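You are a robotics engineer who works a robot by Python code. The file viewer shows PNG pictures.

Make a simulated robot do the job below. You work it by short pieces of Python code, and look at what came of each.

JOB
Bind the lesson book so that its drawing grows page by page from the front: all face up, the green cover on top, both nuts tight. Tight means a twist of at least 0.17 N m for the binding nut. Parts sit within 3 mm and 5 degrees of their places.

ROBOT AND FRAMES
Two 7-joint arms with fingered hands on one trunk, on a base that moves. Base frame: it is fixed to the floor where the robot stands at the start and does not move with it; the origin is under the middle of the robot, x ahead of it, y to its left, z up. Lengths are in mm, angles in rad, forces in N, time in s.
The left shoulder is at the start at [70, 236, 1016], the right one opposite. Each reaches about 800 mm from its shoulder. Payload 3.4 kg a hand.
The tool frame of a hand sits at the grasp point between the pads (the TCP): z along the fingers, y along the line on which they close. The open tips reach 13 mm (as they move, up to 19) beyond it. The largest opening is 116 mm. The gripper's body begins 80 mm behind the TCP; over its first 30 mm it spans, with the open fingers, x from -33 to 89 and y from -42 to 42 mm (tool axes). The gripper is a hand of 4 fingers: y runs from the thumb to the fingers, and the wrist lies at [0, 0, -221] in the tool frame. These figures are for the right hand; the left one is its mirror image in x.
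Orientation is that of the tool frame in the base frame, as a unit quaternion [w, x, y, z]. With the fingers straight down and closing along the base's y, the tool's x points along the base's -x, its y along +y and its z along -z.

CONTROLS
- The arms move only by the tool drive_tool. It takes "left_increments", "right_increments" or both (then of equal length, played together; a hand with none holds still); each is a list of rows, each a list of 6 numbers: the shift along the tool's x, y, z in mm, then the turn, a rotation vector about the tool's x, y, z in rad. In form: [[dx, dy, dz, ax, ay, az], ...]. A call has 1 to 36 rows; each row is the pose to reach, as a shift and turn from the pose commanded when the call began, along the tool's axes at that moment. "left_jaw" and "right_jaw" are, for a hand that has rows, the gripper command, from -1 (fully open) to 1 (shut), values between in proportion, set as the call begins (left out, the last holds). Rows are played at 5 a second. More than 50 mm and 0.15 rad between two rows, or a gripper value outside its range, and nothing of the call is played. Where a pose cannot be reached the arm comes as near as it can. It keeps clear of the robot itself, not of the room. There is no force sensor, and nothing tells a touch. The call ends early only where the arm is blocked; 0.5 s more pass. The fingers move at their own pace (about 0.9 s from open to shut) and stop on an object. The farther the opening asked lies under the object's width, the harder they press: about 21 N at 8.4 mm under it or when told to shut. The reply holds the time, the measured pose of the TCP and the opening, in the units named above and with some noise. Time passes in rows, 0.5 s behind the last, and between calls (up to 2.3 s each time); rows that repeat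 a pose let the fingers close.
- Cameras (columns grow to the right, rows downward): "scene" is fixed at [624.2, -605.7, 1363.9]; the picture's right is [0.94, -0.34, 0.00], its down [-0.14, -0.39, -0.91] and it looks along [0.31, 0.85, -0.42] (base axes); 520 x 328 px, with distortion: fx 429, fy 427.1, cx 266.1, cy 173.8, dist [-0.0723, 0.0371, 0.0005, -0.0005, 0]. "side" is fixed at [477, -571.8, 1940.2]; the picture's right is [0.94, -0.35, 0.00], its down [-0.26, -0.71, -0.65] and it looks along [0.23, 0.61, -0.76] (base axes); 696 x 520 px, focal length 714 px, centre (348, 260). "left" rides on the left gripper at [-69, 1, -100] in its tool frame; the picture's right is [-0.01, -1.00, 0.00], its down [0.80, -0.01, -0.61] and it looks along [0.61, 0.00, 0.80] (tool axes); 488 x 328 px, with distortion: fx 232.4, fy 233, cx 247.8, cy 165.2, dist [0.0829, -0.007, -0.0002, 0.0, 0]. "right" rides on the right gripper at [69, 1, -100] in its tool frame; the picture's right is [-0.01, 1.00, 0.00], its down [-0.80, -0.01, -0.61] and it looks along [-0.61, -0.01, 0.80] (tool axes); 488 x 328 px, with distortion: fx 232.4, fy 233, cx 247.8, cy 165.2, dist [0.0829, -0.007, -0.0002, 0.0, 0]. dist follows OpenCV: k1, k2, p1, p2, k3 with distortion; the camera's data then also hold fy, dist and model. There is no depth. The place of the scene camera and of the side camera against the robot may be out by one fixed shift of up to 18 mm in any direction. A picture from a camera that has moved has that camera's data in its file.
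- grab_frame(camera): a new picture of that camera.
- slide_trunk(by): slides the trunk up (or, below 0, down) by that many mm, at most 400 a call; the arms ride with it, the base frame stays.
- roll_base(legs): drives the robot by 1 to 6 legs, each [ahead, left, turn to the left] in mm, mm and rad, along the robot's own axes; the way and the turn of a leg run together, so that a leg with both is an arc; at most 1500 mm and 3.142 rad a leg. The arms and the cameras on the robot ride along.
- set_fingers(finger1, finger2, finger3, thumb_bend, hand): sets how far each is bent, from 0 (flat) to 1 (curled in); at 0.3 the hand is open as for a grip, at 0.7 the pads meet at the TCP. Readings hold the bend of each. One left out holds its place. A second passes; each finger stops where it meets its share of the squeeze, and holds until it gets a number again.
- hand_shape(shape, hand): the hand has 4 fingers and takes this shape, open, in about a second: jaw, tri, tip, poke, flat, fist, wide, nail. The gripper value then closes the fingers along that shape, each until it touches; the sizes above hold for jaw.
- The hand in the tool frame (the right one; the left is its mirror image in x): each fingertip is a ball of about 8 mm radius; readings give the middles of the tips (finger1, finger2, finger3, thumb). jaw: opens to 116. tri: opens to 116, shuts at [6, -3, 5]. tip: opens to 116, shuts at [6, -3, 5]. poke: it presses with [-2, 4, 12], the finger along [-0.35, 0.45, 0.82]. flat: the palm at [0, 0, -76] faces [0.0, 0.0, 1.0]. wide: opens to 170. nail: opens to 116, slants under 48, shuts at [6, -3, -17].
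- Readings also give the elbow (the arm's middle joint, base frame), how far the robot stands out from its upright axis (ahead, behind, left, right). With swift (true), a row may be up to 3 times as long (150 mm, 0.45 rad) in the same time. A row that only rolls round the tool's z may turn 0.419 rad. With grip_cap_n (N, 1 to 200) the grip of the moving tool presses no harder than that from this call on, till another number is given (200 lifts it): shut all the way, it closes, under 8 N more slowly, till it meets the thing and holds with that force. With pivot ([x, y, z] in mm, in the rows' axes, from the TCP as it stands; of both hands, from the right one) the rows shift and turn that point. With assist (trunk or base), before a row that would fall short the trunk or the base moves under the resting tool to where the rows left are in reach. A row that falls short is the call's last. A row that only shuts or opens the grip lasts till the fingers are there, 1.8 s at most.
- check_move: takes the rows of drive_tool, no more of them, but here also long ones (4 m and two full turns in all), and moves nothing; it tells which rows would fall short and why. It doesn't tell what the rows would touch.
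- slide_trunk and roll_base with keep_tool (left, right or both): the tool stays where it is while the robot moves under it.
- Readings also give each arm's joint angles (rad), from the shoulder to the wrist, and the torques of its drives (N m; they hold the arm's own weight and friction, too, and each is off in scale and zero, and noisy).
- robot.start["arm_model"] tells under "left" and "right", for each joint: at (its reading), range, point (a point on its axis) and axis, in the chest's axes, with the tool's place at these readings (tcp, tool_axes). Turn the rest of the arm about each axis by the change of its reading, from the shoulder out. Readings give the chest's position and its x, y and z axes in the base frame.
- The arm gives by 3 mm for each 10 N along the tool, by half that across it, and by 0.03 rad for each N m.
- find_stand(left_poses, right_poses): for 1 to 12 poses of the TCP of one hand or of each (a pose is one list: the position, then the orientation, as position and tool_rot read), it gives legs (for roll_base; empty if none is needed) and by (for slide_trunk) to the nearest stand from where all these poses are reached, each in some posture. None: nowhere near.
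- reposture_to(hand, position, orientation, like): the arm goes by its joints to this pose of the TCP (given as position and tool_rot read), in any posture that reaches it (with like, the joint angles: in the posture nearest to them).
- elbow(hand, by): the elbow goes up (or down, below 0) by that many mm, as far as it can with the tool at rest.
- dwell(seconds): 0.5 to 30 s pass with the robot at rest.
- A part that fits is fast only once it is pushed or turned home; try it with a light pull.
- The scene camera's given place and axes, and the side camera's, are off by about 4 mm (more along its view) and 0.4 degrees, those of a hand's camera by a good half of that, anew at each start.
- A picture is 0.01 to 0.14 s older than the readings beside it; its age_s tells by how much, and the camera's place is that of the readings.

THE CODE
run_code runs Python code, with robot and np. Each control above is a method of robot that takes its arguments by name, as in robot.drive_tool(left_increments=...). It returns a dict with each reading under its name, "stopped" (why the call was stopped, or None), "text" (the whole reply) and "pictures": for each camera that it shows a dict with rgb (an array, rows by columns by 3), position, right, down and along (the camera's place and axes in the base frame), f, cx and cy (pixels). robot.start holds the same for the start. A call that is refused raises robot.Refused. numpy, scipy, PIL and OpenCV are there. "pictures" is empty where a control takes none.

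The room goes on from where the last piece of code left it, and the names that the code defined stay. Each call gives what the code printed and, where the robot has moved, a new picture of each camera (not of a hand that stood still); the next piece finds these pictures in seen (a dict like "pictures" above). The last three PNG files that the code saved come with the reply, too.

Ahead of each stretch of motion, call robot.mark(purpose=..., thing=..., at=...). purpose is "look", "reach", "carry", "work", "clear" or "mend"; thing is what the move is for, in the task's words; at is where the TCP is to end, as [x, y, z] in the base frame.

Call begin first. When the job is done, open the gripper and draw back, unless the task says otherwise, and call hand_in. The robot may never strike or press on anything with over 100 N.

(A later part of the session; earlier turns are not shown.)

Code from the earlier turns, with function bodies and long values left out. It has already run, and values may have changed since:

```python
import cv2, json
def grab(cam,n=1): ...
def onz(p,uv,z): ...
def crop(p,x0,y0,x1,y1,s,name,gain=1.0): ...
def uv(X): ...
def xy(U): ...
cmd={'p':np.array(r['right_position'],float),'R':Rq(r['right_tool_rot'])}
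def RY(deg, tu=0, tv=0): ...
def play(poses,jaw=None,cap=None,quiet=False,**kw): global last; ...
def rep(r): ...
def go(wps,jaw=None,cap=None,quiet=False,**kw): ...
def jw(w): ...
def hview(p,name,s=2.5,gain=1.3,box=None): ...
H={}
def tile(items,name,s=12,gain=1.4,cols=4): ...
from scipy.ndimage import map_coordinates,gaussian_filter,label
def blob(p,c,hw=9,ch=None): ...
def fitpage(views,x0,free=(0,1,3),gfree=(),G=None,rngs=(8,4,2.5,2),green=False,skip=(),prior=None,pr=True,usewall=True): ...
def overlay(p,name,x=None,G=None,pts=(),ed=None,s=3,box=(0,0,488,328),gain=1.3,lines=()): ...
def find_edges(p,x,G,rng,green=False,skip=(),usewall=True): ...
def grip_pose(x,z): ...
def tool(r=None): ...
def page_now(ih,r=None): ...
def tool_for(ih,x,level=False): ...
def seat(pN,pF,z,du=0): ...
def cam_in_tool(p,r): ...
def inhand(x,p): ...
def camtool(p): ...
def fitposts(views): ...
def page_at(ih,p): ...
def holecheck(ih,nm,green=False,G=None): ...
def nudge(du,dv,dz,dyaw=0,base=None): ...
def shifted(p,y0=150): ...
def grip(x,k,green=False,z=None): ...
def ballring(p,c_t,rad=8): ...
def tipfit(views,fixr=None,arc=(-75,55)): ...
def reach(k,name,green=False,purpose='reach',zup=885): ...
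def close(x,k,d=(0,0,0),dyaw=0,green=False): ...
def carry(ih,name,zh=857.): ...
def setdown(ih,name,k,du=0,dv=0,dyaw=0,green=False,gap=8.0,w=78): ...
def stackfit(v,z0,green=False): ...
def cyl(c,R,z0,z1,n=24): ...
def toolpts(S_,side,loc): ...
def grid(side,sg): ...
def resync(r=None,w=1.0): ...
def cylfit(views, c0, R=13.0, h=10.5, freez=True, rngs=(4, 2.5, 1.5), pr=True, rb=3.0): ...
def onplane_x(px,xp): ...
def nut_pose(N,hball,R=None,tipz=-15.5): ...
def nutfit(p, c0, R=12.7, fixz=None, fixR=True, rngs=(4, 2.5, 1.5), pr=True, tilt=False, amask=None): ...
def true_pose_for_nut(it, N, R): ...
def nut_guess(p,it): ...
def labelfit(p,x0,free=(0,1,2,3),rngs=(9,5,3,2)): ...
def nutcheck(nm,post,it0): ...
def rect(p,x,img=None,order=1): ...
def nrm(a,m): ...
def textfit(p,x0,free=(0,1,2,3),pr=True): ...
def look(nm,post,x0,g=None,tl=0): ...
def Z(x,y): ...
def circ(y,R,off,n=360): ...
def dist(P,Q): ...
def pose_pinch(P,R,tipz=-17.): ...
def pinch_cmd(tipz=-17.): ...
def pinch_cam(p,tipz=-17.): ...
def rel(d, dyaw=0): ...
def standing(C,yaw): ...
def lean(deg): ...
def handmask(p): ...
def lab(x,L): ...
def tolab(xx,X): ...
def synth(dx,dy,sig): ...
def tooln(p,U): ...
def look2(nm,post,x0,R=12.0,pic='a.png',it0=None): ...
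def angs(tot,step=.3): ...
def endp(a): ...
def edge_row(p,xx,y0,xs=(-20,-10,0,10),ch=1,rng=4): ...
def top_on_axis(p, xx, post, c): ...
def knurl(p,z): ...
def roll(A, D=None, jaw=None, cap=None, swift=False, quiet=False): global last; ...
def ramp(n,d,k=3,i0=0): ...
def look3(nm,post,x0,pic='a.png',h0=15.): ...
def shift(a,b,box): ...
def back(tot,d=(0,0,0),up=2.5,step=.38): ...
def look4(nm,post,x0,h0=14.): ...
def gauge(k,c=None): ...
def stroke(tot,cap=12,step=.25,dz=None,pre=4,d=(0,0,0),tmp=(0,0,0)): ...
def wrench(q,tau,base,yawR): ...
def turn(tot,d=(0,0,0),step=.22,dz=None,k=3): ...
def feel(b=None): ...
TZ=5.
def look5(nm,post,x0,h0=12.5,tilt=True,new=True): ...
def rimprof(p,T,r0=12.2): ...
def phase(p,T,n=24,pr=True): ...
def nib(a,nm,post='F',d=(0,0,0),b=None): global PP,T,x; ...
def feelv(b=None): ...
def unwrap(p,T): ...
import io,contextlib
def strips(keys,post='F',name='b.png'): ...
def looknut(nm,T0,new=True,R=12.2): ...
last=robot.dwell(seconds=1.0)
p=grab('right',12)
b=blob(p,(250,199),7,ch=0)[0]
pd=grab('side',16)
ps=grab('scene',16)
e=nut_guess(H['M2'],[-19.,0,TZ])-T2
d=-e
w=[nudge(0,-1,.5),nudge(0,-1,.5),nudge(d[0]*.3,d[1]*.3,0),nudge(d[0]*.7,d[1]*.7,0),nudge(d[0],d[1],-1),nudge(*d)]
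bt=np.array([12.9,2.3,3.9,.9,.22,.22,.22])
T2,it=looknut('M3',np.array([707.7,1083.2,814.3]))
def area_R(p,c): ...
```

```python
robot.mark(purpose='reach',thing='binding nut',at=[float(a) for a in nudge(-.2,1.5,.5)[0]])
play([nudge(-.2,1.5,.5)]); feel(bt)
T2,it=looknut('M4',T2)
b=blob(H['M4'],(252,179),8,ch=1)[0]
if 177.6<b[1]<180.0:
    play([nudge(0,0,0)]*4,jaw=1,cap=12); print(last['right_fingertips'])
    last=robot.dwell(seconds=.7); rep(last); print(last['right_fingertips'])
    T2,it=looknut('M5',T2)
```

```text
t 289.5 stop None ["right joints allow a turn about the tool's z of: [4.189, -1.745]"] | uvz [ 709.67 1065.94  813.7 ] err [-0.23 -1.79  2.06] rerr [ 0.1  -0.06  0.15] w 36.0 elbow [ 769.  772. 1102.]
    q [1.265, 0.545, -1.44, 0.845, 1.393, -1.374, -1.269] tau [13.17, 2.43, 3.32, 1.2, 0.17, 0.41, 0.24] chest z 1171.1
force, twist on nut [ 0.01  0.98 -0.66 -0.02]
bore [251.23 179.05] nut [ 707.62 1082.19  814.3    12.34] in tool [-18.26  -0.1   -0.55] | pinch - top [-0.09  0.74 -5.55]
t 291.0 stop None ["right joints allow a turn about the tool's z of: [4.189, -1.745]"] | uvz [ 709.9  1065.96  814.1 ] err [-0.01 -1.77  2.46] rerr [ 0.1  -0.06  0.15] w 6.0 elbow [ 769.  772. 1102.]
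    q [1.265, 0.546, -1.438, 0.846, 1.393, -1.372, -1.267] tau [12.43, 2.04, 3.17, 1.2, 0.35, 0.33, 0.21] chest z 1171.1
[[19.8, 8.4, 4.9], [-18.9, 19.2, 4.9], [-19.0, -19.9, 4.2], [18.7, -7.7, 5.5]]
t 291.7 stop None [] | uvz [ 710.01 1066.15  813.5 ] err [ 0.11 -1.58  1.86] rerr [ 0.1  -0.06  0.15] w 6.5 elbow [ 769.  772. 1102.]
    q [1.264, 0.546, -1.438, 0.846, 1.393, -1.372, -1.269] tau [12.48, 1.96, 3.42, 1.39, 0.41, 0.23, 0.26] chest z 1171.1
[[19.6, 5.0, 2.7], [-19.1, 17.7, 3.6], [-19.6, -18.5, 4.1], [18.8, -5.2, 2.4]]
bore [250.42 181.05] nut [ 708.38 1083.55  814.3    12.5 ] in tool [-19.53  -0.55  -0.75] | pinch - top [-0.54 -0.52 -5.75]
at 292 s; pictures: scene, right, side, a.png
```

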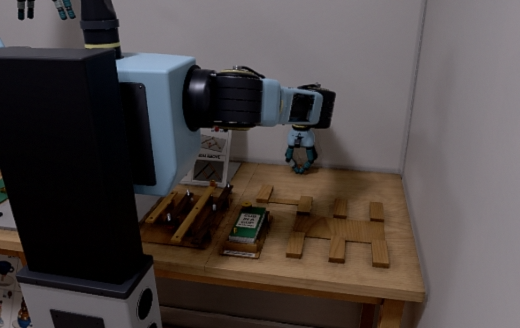

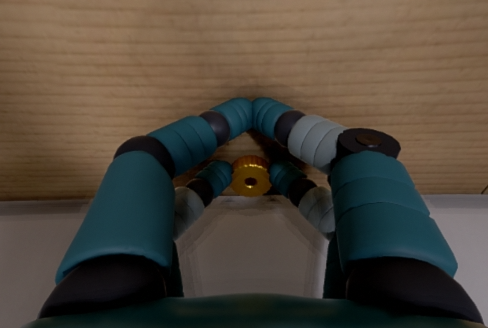

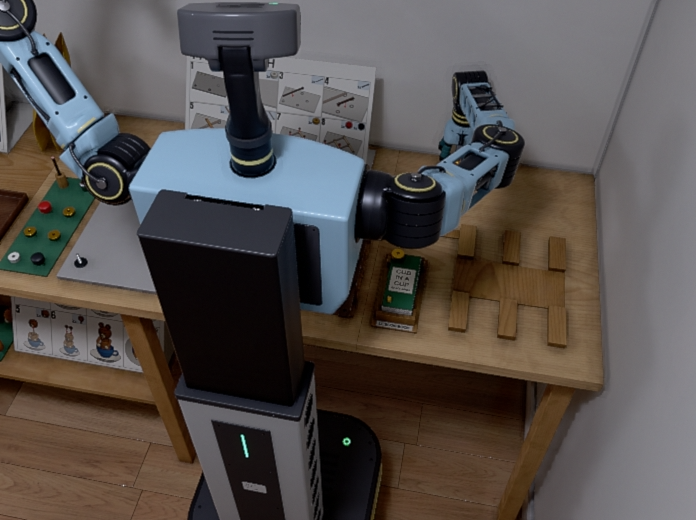

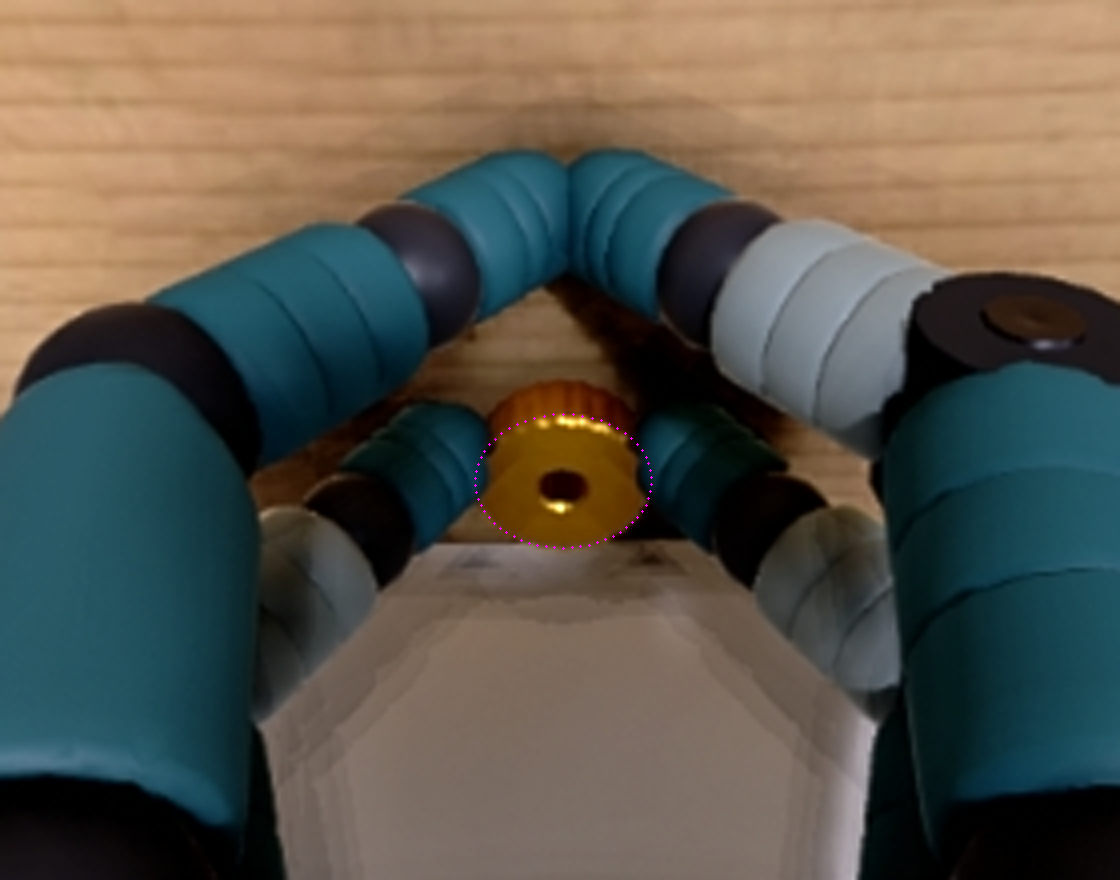

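```python
robot.mark(purpose='carry',thing='binding nut',at=[float(a) for a in xy([622,594,872])])
play([nudge(0,0,8),nudge(0,-1,16),nudge(0,-5,24)]); print(last['right_fingertips'])
p=H['M6']=grab('right',8); print(blob(p,(250.4,181),8,ch=1))
ok=abs(blob(p,(250.4,181),8,ch=1)[0][1]-181)<2.5 and last['right_fingertips'][1][1]-last['right_fingertips'][2][1]>32
if ok:
    go([(np.array([690,990,880.]),RY(0)),(np.array([625,800,892.]),RY(0))],step=42,blend=50)
    p=H['M7']=grab('right',8); print(blob(p,(250.4,181),8,ch=1),last['right_fingertips'])
hview(p,'a.png',s=2.5,gain=1.6)
```

```text
t 293.1 stop None ["right joints allow a turn about the tool's z of: [4.189, -1.745]"] | uvz [ 710.51 1061.39  834.6 ] err [ 0.61 -1.34 -1.04] rerr [0.16 0.04 0.15] w 6.5 elbow [ 785.  767. 1111.]
    q [1.311, 0.602, -1.471, 0.944, 1.426, -1.4, -1.223] tau [14.31, 1.94, 3.71, 0.6, 0.18, 0.15, 0.09] chest z 1171.4
[[19.6, 5.0, 2.7], [-19.1, 17.7, 3.6], [-19.6, -18.5, 4.1], [18.8, -5.2, 2.4]]
(array([250.65, 181.3 ]), np.float64(4.974795840111404))
t 295.6 stop None ["right joints allow a turn about the tool's z of: [3.316, -2.618]"] | uvz [624.73 797.66 894.5 ] err [-0.27 -2.34  2.5 ] rerr [ 0.2  -0.11  0.15] w 6.5 elbow [ 897.  658. 1136.]
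    q [1.271, 1.185, -1.466, 2.375, 1.363, -1.529, -0.377] tau [6.76, 2.6, 4.1, 1.41, 0.26, 0.25, 0.21] chest z 1169.3
(array([250.57, 182.51]), np.float64(5.216847253726536)) [[19.6, 5.0, 2.7], [-19.1, 17.7, 3.6], [-19.1, -16.9, 4.2], [18.8, -5.2, 2.4]]
at 296 s; pictures: scene, right, side, a.png
```

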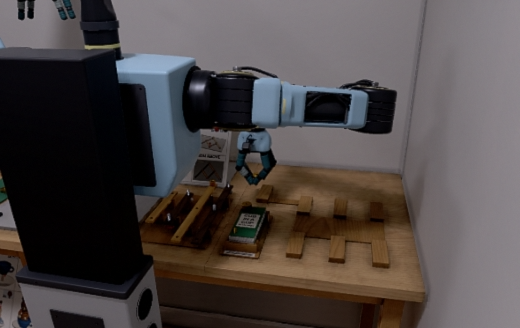

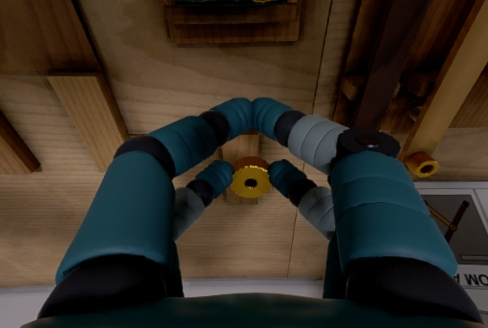

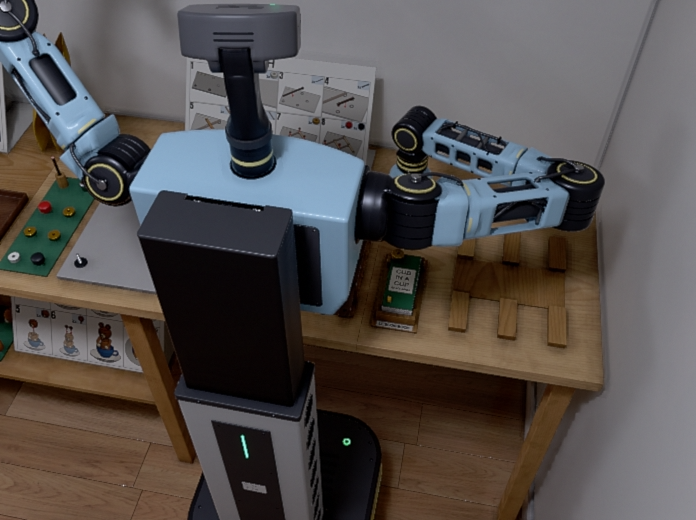

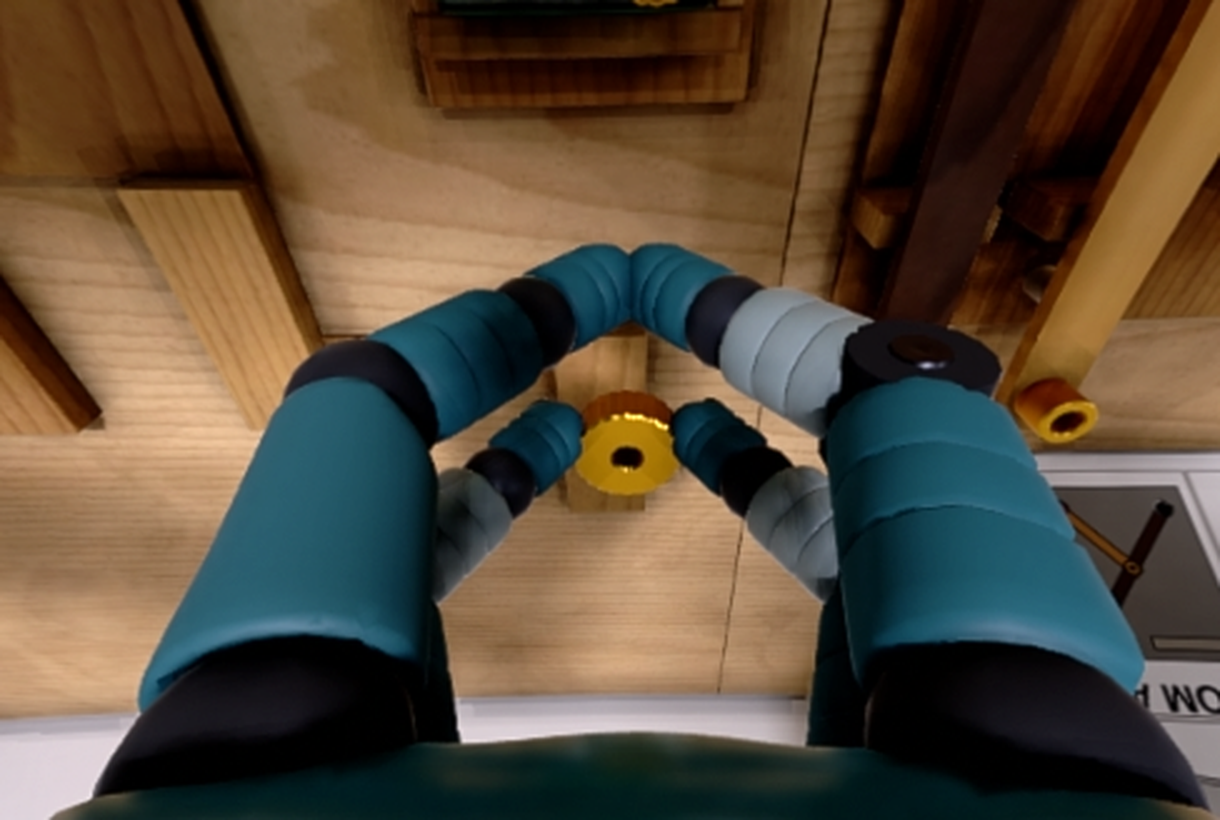

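```python
for k in ['M4','M5','M6','M7']:
    p=H[k];g0=nut_guess(p,[-19.8,-.5,-.5]);zz,it,M=nutfit(p,g0,R=12.2,fixz=g0[2],fixR=False,tilt=True,rngs=(5,4,2.5,1.5),pr=False)
    im=p['rgbf'];yel=im[...,1]-im[...,2]-.25*im[...,0];ys=np.arange(190,203,.05)
    g=np.mean([map_coordinates(yel,[ys,0*ys+c],order=3) for c in np.arange(246,256)],0);d=np.gradient(gaussian_filter(g,6))
    print(k,it,zz[3],zz[5:],'far rim row',ys[d.argmin()].round(2))
tile([(H[k],(251,178),34) for k in ['M5','M6','M7']],'a.png',s=8,gain=2.0)
```

```text
M4 [-18.33  -0.17  -0.5 ] 11.954445516340613 [5.53 1.09] far rim row 195.35
M5 [-19.77  -0.51  -0.5 ] 12.65588095048576 [-0.86  0.14] far rim row 196.35
M6 [-19.85  -0.36  -0.5 ] 12.265590452061256 [ 0.85 -1.97] far rim row 196.45
M7 [-21.05  -0.52  -0.5 ] 11.81074976620837 [-0.95  1.44] far rim row 196.6
tile origin 217 144 scale 8.0
tile origin 217 144 scale 8.0
tile origin 217 144 scale 8.0
at 296 s; pictures: a.png
```

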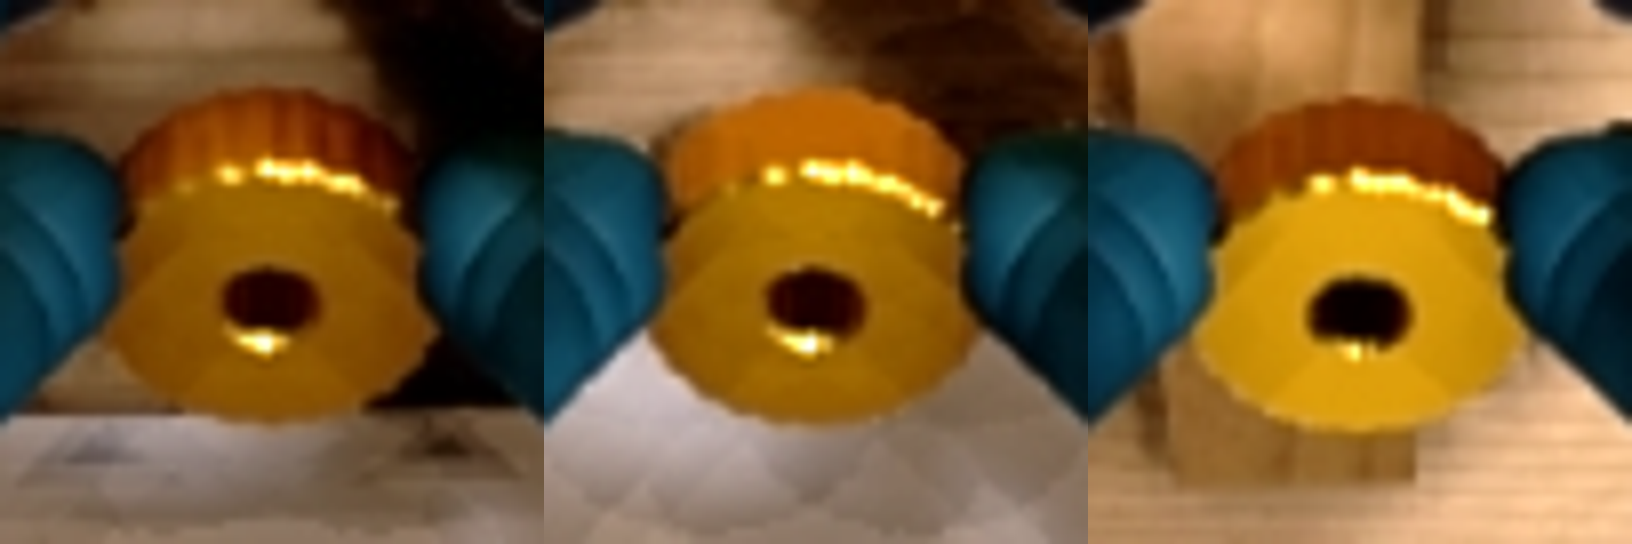

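```python
robot.mark(purpose='carry',thing='binding nut',at=[float(a) for a in xy([622,594,872])])
last=robot.roll_base(legs=[[-203,0,0]]); resync(); print('base uv',uv(np.r_[last['robot x, y, heading'][:2],0]),last['time_s'],last['right_fingertips'])
p=H['M8']=grab('right',8); print(blob(p,(250.4,182.5),8,ch=1))
x,PP=textfit(p,[635.5,668,842.4,.7,0,0]); print(PP)
overlay(p,'a.png',pts=cyl(PP['N'],2,PP['N'][2],PP['N'][2],12)+cyl(PP['N'],3,x[2],x[2],12),s=6,box=(170,100,340,250),gain=1.8)
```

```text
resync [622.95 599.78 895.52]
base uv [422.12 262.35   0.  ] 297.9 [[19.6, 5.0, 2.7], [-19.1, 17.7, 3.6], [-19.1, -16.9, 4.2], [18.8, -5.2, 2.4]]
(array([250.47, 182.94]), np.float64(5.522505406967425))
text fit [636.2  670.   840.31   0.91   0.     0.  ] res 0.099 seen 0.22
{'N': array([619.92, 612.48, 851.86]), 'F': array([618.37, 726.04, 851.86])}
at 298 s; pictures: scene, right, left, side, a.png
```

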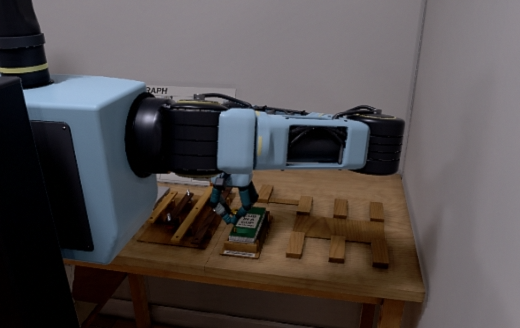

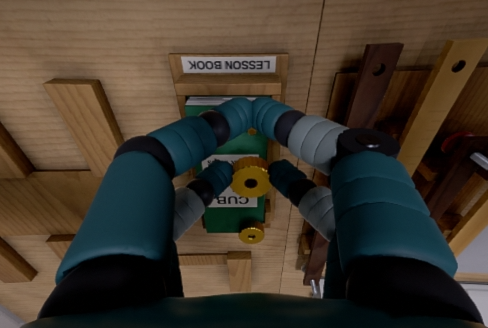

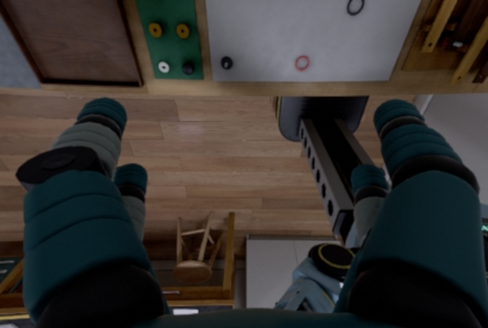

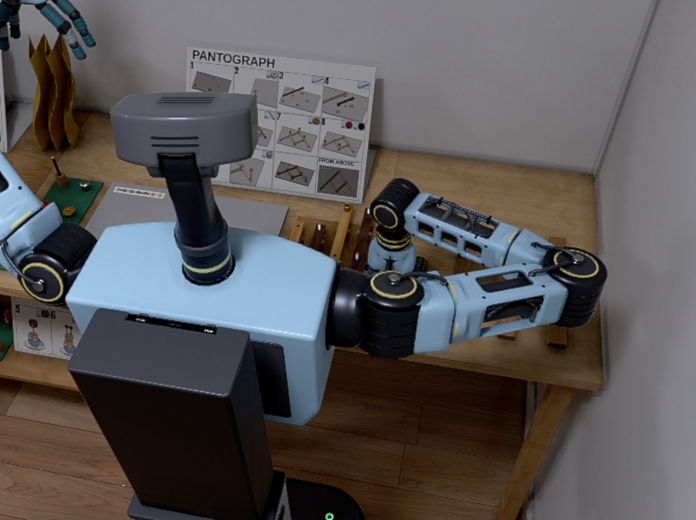

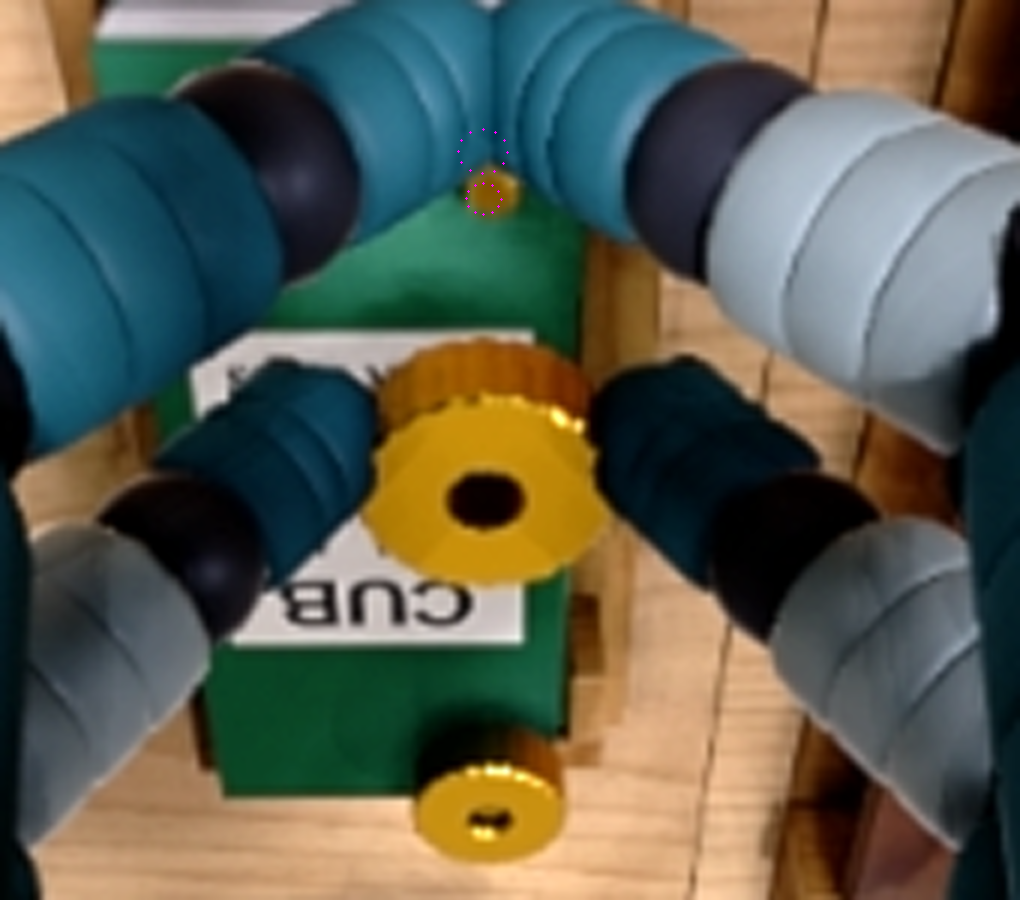

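```python
import inspect
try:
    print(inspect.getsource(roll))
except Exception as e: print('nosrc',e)
import dis
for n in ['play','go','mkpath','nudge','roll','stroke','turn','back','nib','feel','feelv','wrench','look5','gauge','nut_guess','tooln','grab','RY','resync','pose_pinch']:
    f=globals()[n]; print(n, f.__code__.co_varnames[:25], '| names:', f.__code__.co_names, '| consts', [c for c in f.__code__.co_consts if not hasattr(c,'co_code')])
from PIL import Image
pr_=grab('right'); ps_=grab('scene'); pd_=grab('side')
Image.fromarray(pr_['rgb']).resize((976,656),Image.LANCZOS).save('a.png')
Image.fromarray(ps_['rgb']).resize((1040,656),Image.LANCZOS).save('b.png')
Image.fromarray(pd_['rgb']).resize((1044,780),Image.LANCZOS).save('c.png')
```

```text
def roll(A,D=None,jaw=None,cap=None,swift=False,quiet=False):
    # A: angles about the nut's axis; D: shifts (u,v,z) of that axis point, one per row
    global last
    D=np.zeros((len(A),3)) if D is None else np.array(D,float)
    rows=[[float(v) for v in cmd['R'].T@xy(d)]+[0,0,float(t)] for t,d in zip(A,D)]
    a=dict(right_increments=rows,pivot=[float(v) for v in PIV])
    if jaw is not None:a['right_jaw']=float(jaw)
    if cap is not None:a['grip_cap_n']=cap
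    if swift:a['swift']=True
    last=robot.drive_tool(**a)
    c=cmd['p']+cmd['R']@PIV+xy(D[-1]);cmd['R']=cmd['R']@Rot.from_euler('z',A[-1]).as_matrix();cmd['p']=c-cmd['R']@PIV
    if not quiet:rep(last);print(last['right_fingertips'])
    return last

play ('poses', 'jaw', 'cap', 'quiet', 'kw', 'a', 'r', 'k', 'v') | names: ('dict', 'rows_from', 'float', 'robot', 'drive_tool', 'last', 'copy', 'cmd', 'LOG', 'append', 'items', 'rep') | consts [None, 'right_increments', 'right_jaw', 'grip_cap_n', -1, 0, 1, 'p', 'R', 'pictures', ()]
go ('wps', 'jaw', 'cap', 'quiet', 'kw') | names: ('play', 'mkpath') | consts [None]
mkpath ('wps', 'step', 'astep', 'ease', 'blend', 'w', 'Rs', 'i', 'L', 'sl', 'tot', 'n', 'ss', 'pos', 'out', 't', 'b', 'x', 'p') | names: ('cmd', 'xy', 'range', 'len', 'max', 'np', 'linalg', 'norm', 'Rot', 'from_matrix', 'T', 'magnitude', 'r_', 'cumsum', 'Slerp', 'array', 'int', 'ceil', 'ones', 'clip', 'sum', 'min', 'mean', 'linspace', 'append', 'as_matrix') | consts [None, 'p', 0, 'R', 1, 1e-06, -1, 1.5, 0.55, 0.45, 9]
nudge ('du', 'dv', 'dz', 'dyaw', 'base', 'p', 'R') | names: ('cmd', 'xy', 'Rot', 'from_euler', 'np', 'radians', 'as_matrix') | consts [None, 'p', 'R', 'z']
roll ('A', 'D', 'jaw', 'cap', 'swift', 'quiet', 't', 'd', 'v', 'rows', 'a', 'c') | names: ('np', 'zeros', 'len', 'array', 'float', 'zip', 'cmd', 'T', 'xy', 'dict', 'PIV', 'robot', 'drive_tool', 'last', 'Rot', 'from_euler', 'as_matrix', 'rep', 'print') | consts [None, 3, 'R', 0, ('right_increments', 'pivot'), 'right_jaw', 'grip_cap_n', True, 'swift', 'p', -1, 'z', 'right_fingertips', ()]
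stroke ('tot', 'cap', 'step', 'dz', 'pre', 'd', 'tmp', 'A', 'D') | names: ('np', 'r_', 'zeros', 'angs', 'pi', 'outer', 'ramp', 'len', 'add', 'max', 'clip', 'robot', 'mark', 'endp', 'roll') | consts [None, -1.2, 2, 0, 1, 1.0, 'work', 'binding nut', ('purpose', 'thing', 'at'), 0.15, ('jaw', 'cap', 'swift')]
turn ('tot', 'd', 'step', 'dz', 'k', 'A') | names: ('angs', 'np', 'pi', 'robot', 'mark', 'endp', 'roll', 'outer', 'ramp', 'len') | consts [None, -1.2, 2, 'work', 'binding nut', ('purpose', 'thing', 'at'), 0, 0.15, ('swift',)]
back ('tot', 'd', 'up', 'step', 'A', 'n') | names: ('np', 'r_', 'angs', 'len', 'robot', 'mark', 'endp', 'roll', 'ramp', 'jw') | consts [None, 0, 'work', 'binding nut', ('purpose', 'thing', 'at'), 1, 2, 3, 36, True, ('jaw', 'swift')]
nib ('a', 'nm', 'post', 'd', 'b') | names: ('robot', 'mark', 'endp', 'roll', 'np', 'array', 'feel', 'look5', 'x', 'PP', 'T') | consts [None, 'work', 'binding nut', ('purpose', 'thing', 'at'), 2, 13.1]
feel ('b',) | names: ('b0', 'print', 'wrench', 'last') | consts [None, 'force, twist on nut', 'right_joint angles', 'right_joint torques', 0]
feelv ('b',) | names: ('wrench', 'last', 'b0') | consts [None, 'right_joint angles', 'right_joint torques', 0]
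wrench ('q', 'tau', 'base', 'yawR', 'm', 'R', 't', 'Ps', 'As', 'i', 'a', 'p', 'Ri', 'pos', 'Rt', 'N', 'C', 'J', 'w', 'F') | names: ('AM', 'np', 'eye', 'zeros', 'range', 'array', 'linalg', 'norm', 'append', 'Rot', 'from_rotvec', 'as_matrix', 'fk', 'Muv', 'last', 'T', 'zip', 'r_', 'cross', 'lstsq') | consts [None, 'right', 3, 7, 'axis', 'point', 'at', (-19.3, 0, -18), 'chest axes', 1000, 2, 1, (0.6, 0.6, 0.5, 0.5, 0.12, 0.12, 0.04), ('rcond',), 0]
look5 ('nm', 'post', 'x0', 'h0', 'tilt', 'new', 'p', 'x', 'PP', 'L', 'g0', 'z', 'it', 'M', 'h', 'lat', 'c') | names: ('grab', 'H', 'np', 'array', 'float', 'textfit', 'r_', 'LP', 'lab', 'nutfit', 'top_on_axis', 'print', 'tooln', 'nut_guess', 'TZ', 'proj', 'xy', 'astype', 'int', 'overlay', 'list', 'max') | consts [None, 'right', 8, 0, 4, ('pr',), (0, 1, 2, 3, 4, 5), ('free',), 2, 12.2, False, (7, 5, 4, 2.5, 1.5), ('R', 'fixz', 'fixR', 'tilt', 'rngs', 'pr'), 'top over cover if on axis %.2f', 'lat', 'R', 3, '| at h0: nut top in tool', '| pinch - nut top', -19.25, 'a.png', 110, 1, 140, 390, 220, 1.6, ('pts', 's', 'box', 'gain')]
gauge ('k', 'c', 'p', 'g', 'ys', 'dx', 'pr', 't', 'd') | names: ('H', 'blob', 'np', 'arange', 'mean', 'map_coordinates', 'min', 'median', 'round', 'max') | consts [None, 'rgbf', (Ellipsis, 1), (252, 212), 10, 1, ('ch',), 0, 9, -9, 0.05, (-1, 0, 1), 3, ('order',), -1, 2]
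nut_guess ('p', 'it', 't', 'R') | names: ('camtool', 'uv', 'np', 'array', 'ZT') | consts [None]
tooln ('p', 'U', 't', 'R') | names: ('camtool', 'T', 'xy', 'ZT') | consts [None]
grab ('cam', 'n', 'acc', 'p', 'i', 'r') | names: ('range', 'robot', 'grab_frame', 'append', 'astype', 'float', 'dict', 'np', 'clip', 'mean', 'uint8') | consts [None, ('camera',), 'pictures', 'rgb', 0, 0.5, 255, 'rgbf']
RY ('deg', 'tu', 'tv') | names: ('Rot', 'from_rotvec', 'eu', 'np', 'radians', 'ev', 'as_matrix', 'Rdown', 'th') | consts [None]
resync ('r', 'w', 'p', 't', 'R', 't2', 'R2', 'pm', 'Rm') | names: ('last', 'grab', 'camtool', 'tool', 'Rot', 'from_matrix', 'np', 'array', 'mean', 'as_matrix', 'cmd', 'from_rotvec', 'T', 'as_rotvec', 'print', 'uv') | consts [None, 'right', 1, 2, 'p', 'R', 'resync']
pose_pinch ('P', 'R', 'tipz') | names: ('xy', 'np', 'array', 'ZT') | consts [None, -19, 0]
at 300 s; pictures: a.png, b.png, c.png
```

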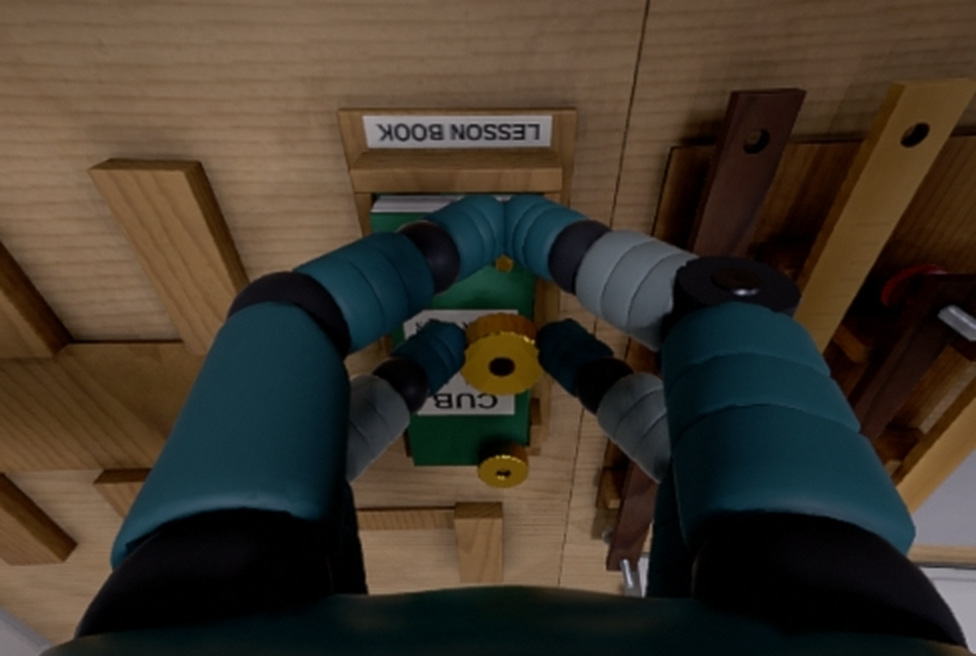

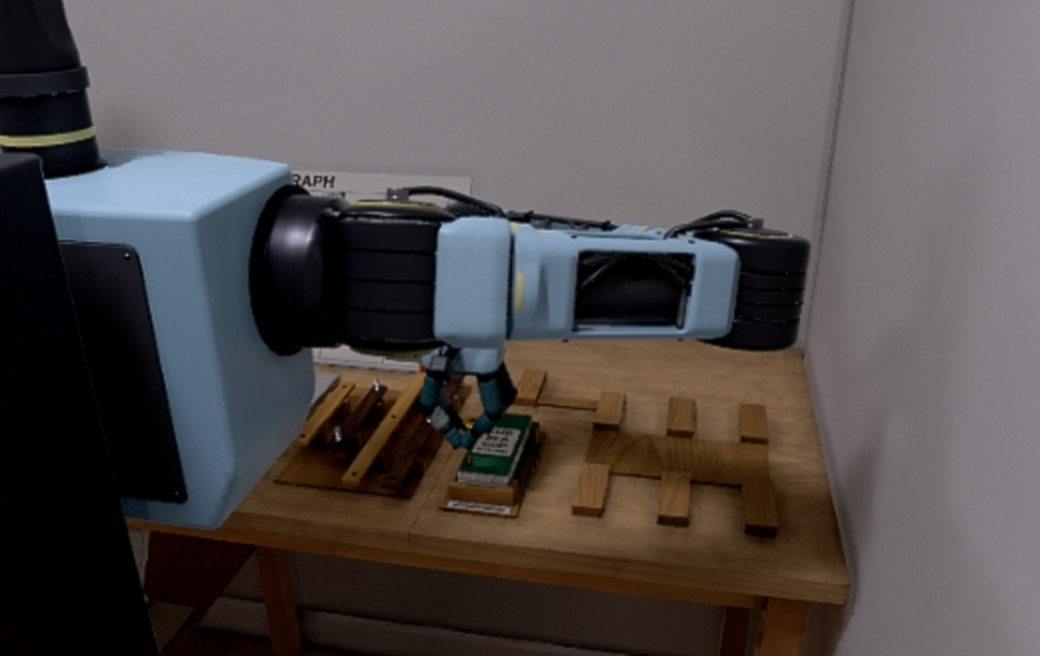

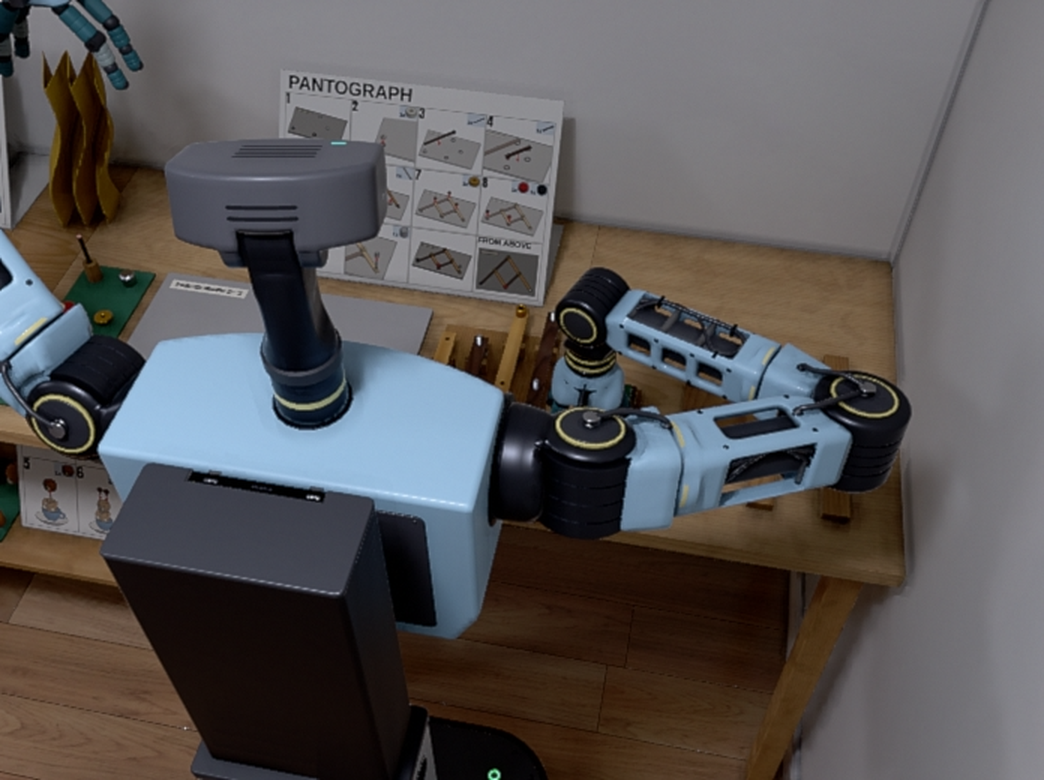

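```python
H['M9']=grab('right',8)
crop(H['M9'],190,110,310,250,7,'a.png',1.6)
print(blob(H['M9'],(250.5,183),10,ch=1))
```

```text
(array([250.47, 182.93]), np.float64(5.54587168554311))
at 302 s; pictures: a.png
```

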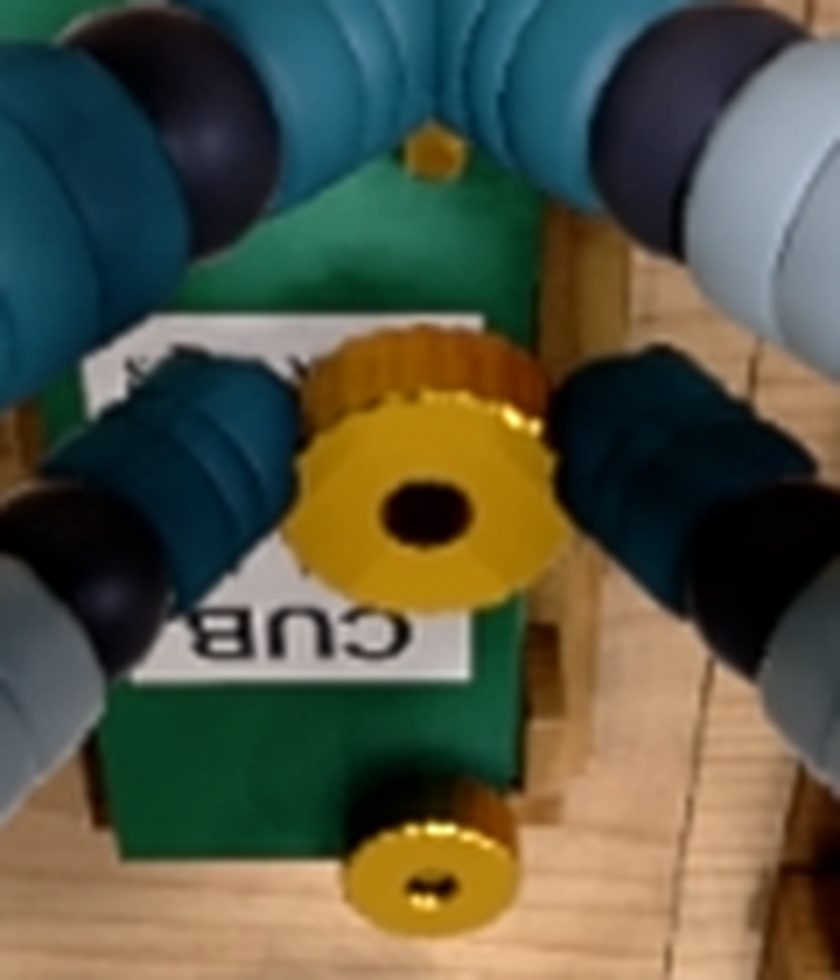

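```python
p=H['M9']
g=p['rgbf']; yel=g[...,0]-g[...,2]
sub=yel[122:142,242:262]
xs=np.arange(243,261,.1);ys=np.arange(123,141,.1);X,Y=np.meshgrid(xs,ys);w=map_coordinates(yel,[Y,X],order=3)
m=w>(w.max()+np.median(w))/2;cN=np.array([X[m].mean(),Y[m].mean()]);print(cN,X[m].min(),X[m].max(),Y[m].min(),Y[m].max())
for zc in (839,840.3,842.4,844):
    g0=uv(onz(p,np.array([[251.3,235.2]]),zc+13.1)[0])
    z,it,M=nutfit(p,g0,R=12.2,fixz=zc+13.1,fixR=False,rngs=(3,2,1.5),pr=False)
    N=uv(onz(p,cN[None],zc+11.55)[0])
    print(zc,'F',z[:4],'N',N,'sep',np.linalg.norm(z[:2]-N[:2]))
z,it,M=nutfit(p,nut_guess(p,[-21.2,-.5,-.5]),R=12.2,fixR=True,rngs=(3,2,1.5),tilt=False)
print(uv(cmd['p']),uv(camtool(p)[0]))
```

```text
[251.74 131.57] 247.29999999999976 256.0999999999992 127.79999999999973 135.0999999999993
839 F [617.48 728.   852.1   12.92] N [618.84 611.33 850.55] sep 116.67048923159271
840.3 F [617.52 726.21 853.4   12.8 ] N [618.88 610.61 851.85] sep 115.60910812189371
842.4 F [617.57 723.29 855.5   12.62] N [618.93 609.43 853.95] sep 113.86219614722148
844 F [617.65 721.11 857.1   12.46] N [618.97 608.54 855.55] sep 112.58177286841693
nut [620.14 623.3  890.98  12.2    3.84  -0.    -0.  ] res 0.16 [('t', 50), ('b', 20)] true tool axes [-25.26  -0.57   4.14]
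[622.95 599.78 895.52] [622.49 600.36 894.38]
at 302 s; pictures: none, as the robot has not moved
```

```python
ks=list(H.keys());print(ks[-30:])
for k in [k for k in ks if k.startswith('M')]:
    p=H[k]
    try:
        t,R=camtool(p)
        c=blob(p,(250.5,181),10,ch=1)
        z,it,M=nutfit(p,nut_guess(p,[-21.2,-.5,-.5]),R=12.2,fixR=True,rngs=(7,5,3,2,1.5),tilt=False,pr=False)
        print(k,'tcp',uv(t),'blob',c[0].round(2),round(c[1],2),'fit',z[:5],it)
    except Exception as e: print(k,'err',e)
p=H['M9'];z,it,M=nutfit(p,nut_guess(p,[-21.2,-.5,-.5]),R=12.2,fixR=True,rngs=(3,2,1.5),tilt=False)
tips=[xy(nut_guess(p,t)) for t in last['right_fingertips']]
overlay(p,'a.png',pts=list(M[0])+tips,s=8,box=(190,120,310,220),gain=1.8)
```

```text
['G40', 'G41_0', 'G42', 'G43', 'G44', 'G45', 'G45s', 'G46', 'G46s', 'G47', 'G48', 'G49', 'G50_0', 'G50_1', 'G51s', 'G51', 'G52', 'G52s', 'G53', 'G53s', 'M0', 'M1', 'M2', 'M3', 'M4', 'M5', 'M6', 'M7', 'M8', 'M9']
M0 tcp [ 707.84 1047.13  837.65] blob [254.83 190.57] 7.76 fit [ 710.87 1062.42  837.86   12.2    14.68] [-17.58  -5.62   0.5 ]
M1 tcp [ 708.73 1047.82  818.6 ] blob [250.77 173.9 ] 5.04 fit [ 706.67 1066.03  812.9    12.2     3.45] [-20.51  -0.51   6.43]
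M2 err index -341 is out of bounds for axis 0 with size 328
M3 tcp [ 711.55 1064.54  813.32] blob [252.04 180.67] 5.09 fit [ 708.69 1079.74  816.59   12.2     3.29] [-17.51   0.27  -2.57]
M4 tcp [ 710.12 1066.23  813.05] blob [251.22 179.04] 5.11 fit [ 707.57 1084.52  812.58   12.2     3.71] [-20.59  -0.05   1.18]
M5 tcp [ 710.44 1066.33  812.82] blob [250.42 181.05] 4.91 fit [ 708.39 1081.44  816.71   12.2     3.23] [-17.42  -0.55  -3.16]
M6 tcp [ 709.83 1061.12  834.72] blob [250.67 181.3 ] 4.98 fit [ 707.77 1082.03  832.88   12.2     3.54] [-23.21  -0.52   2.55]
M7 tcp [625.35 799.01 893.75] blob [250.57 182.51] 5.22 fit [623.17 821.54 890.72  12.2    3.61] [-24.83  -0.4    3.77]
M8 tcp [622.37 602.01 893.37] blob [250.47 182.94] 5.54 fit [620.06 624.99 889.89  12.2    3.85] [-25.31  -0.57   4.17]
M9 tcp [622.49 600.36 894.38] blob [250.47 182.93] 5.55 fit [620.13 623.28 891.01  12.2    3.85] [-25.24  -0.56   4.1 ]
nut [620.14 623.3  890.98  12.2    3.84  -0.    -0.  ] res 0.16 [('t', 50), ('b', 20)] true tool axes [-25.26  -0.57   4.14]
at 302 s; pictures: a.png
```

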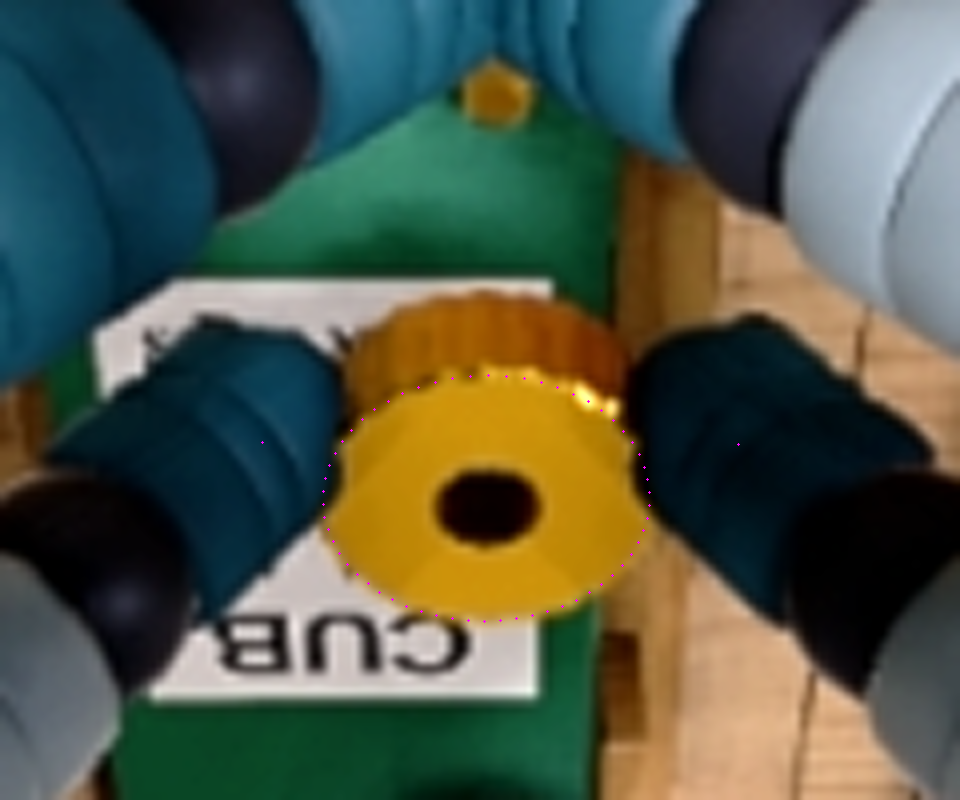

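```python
def panel(keys,name,box=(215,148,287,206),s=7,cols=3,gain=1.7):
    ims=[]
    for k in keys:
        a=np.clip(H[k]['rgbf']*gain,0,255).astype(np.uint8)[box[1]:box[3],box[0]:box[2]]
        a=cv2.resize(a,None,fx=s,fy=s,interpolation=cv2.INTER_CUBIC);cv2.putText(a,k,(5,20),0,.7,(255,0,255),2);ims.append(a)
    while len(ims)%cols:ims.append(ims[0]*0)
    Image.fromarray(np.vstack([np.hstack(ims[i:i+cols]) for i in range(0,len(ims),cols)])).save(name)
panel(['M3','M4','M5','M6','M7','M9'],'a.png')
Gk=[k for k in ks if k.startswith('G') and not k.endswith('s')];print(Gk)
for k in Gk[-22:]:
    try:
        p=H[k];z,it,M=nutfit(p,nut_guess(p,[-19.2,0,0]),R=12.2,fixR=True,rngs=(7,5,3,2,1.5),tilt=False,pr=False)
        with contextlib.redirect_stdout(io.StringIO()): xx,_,TT=look5(k,'F',[635,668,842.4,0,0,0],13.1,new=False)
        print(k,it,tooln(p,TT),xx)
    except Exception as e: print(k,e)
panel(['M3','M4','M5','M6','M7','M9'],'a.png')
```

```text
['G', 'G1', 'G2', 'G3', 'G4', 'G5', 'G6', 'G7', 'G8', 'G9', 'G9d', 'G10', 'G11', 'G12', 'G13', 'G14', 'G15', 'G16', 'G17', 'G18', 'G19', 'G20', 'G21', 'G22', 'G23', 'G24', 'G25', 'G26', 'G27', 'G28', 'G29', 'G30', 'G31', 'G32', 'G33', 'G34', 'G35', 'G36', 'G37', 'G38', 'G39', 'G40', 'G41_0', 'G42', 'G43', 'G44', 'G45', 'G46', 'G47', 'G48', 'G49', 'G50_0', 'G50_1', 'G51', 'G52', 'G53']
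G33 [-20.56   0.1    1.78] [-19.81   0.08   0.92] [634.32 666.62 842.33   0.32   0.19  -0.32]
G34 [-20.28   0.53   0.14] [-20.17   0.53   0.01] [636.52 665.41 841.59   0.27   0.08  -0.41]
G35 [-19.2   0.   -0. ] [-32.36  -0.09   4.09] [634.49 668.85 846.78   0.66  -3.35  -2.06]
G36 index -532 is out of bounds for axis 0 with size 328
G37 [-18.46   0.97   0.82] [-19.79   1.     2.38] [634.4  667.64 842.17   0.7    0.04  -0.34]
G38 [-17.99   0.87  -0.34] [-18.92   0.89   0.74] [634.63 667.08 842.32   0.84   0.04  -0.58]
G39 [-19.14   0.41  -0.45] [-19.55   0.42   0.02] [634.44 667.55 841.45   0.89   0.28  -0.6 ]
G40 [-19.65   0.27   0.78] [-18.58   0.25  -0.43] [634.28 667.73 841.98   1.04   0.52  -0.31]
G41_0 [-17.38   0.68  -0.96] [-17.96   0.68  -0.3 ] [635.08 668.57 841.73   0.69   0.33  -0.29]
G42 [-18.12   0.46  -0.73] [-18.39   0.45  -0.43] [634.78 668.44 842.81   0.58   0.36  -0.34]
G43 [-17.34   0.62  -1.68] [-18.46   0.65  -0.38] [634.76 668.49 842.79   0.61   0.32  -0.34]
G44 [-18.36   0.35  -0.52] [-18.59   0.36  -0.26] [634.43 668.55 841.89   0.88   0.3   -0.39]
G45 [-63.43  -4.76  46.81] [-32.58 -24.04  43.8 ] [657.91 665.79 807.     1.14  -6.45  -3.73]
G46 [  3.69  -5.58 -23.56] [-37.71   1.7    9.  ] [634.48 669.3  842.38   0.94   0.36  -0.7 ]
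G47 [-17.52   1.05  -0.25] [-18.7    1.09   1.14] [635.59 668.56 842.61   0.87   0.05  -0.42]
G48 [-17.7   -0.16   3.86] [-18.5   -0.15   4.84] [635.09 668.   842.95   1.03  -0.01  -0.47]
G49 [-19.07   0.     1.5 ] [-19.16  -0.01   1.6 ] [635.34 668.32 842.44   0.91   0.18  -0.43]
G50_0 [-19.87   0.2    1.35] [-19.58   0.19   0.96] [635.23 668.35 842.56   0.86   0.26  -0.45]
G50_1 [-44.68  21.63  41.83] [ -7.29   5.06 -21.07] [635.63 654.75 885.41   1.73 -14.42   9.11]
G51 [-28.27   9.53  14.99] [-17.68  15.15 -24.74] [627.8  661.12 879.92  -4.48   8.62 -36.58]
G52 [-38.05   1.08  34.68] [-25.71  30.39  17.68] [628.37 666.77 847.2    1.48  -0.29 -20.25]
G53 [-487.06   17.84  568.07] [-25.86  31.13  28.86] [636.77 667.23 842.17   0.71  -1.15  -1.08]
at 302 s; pictures: a.png
```

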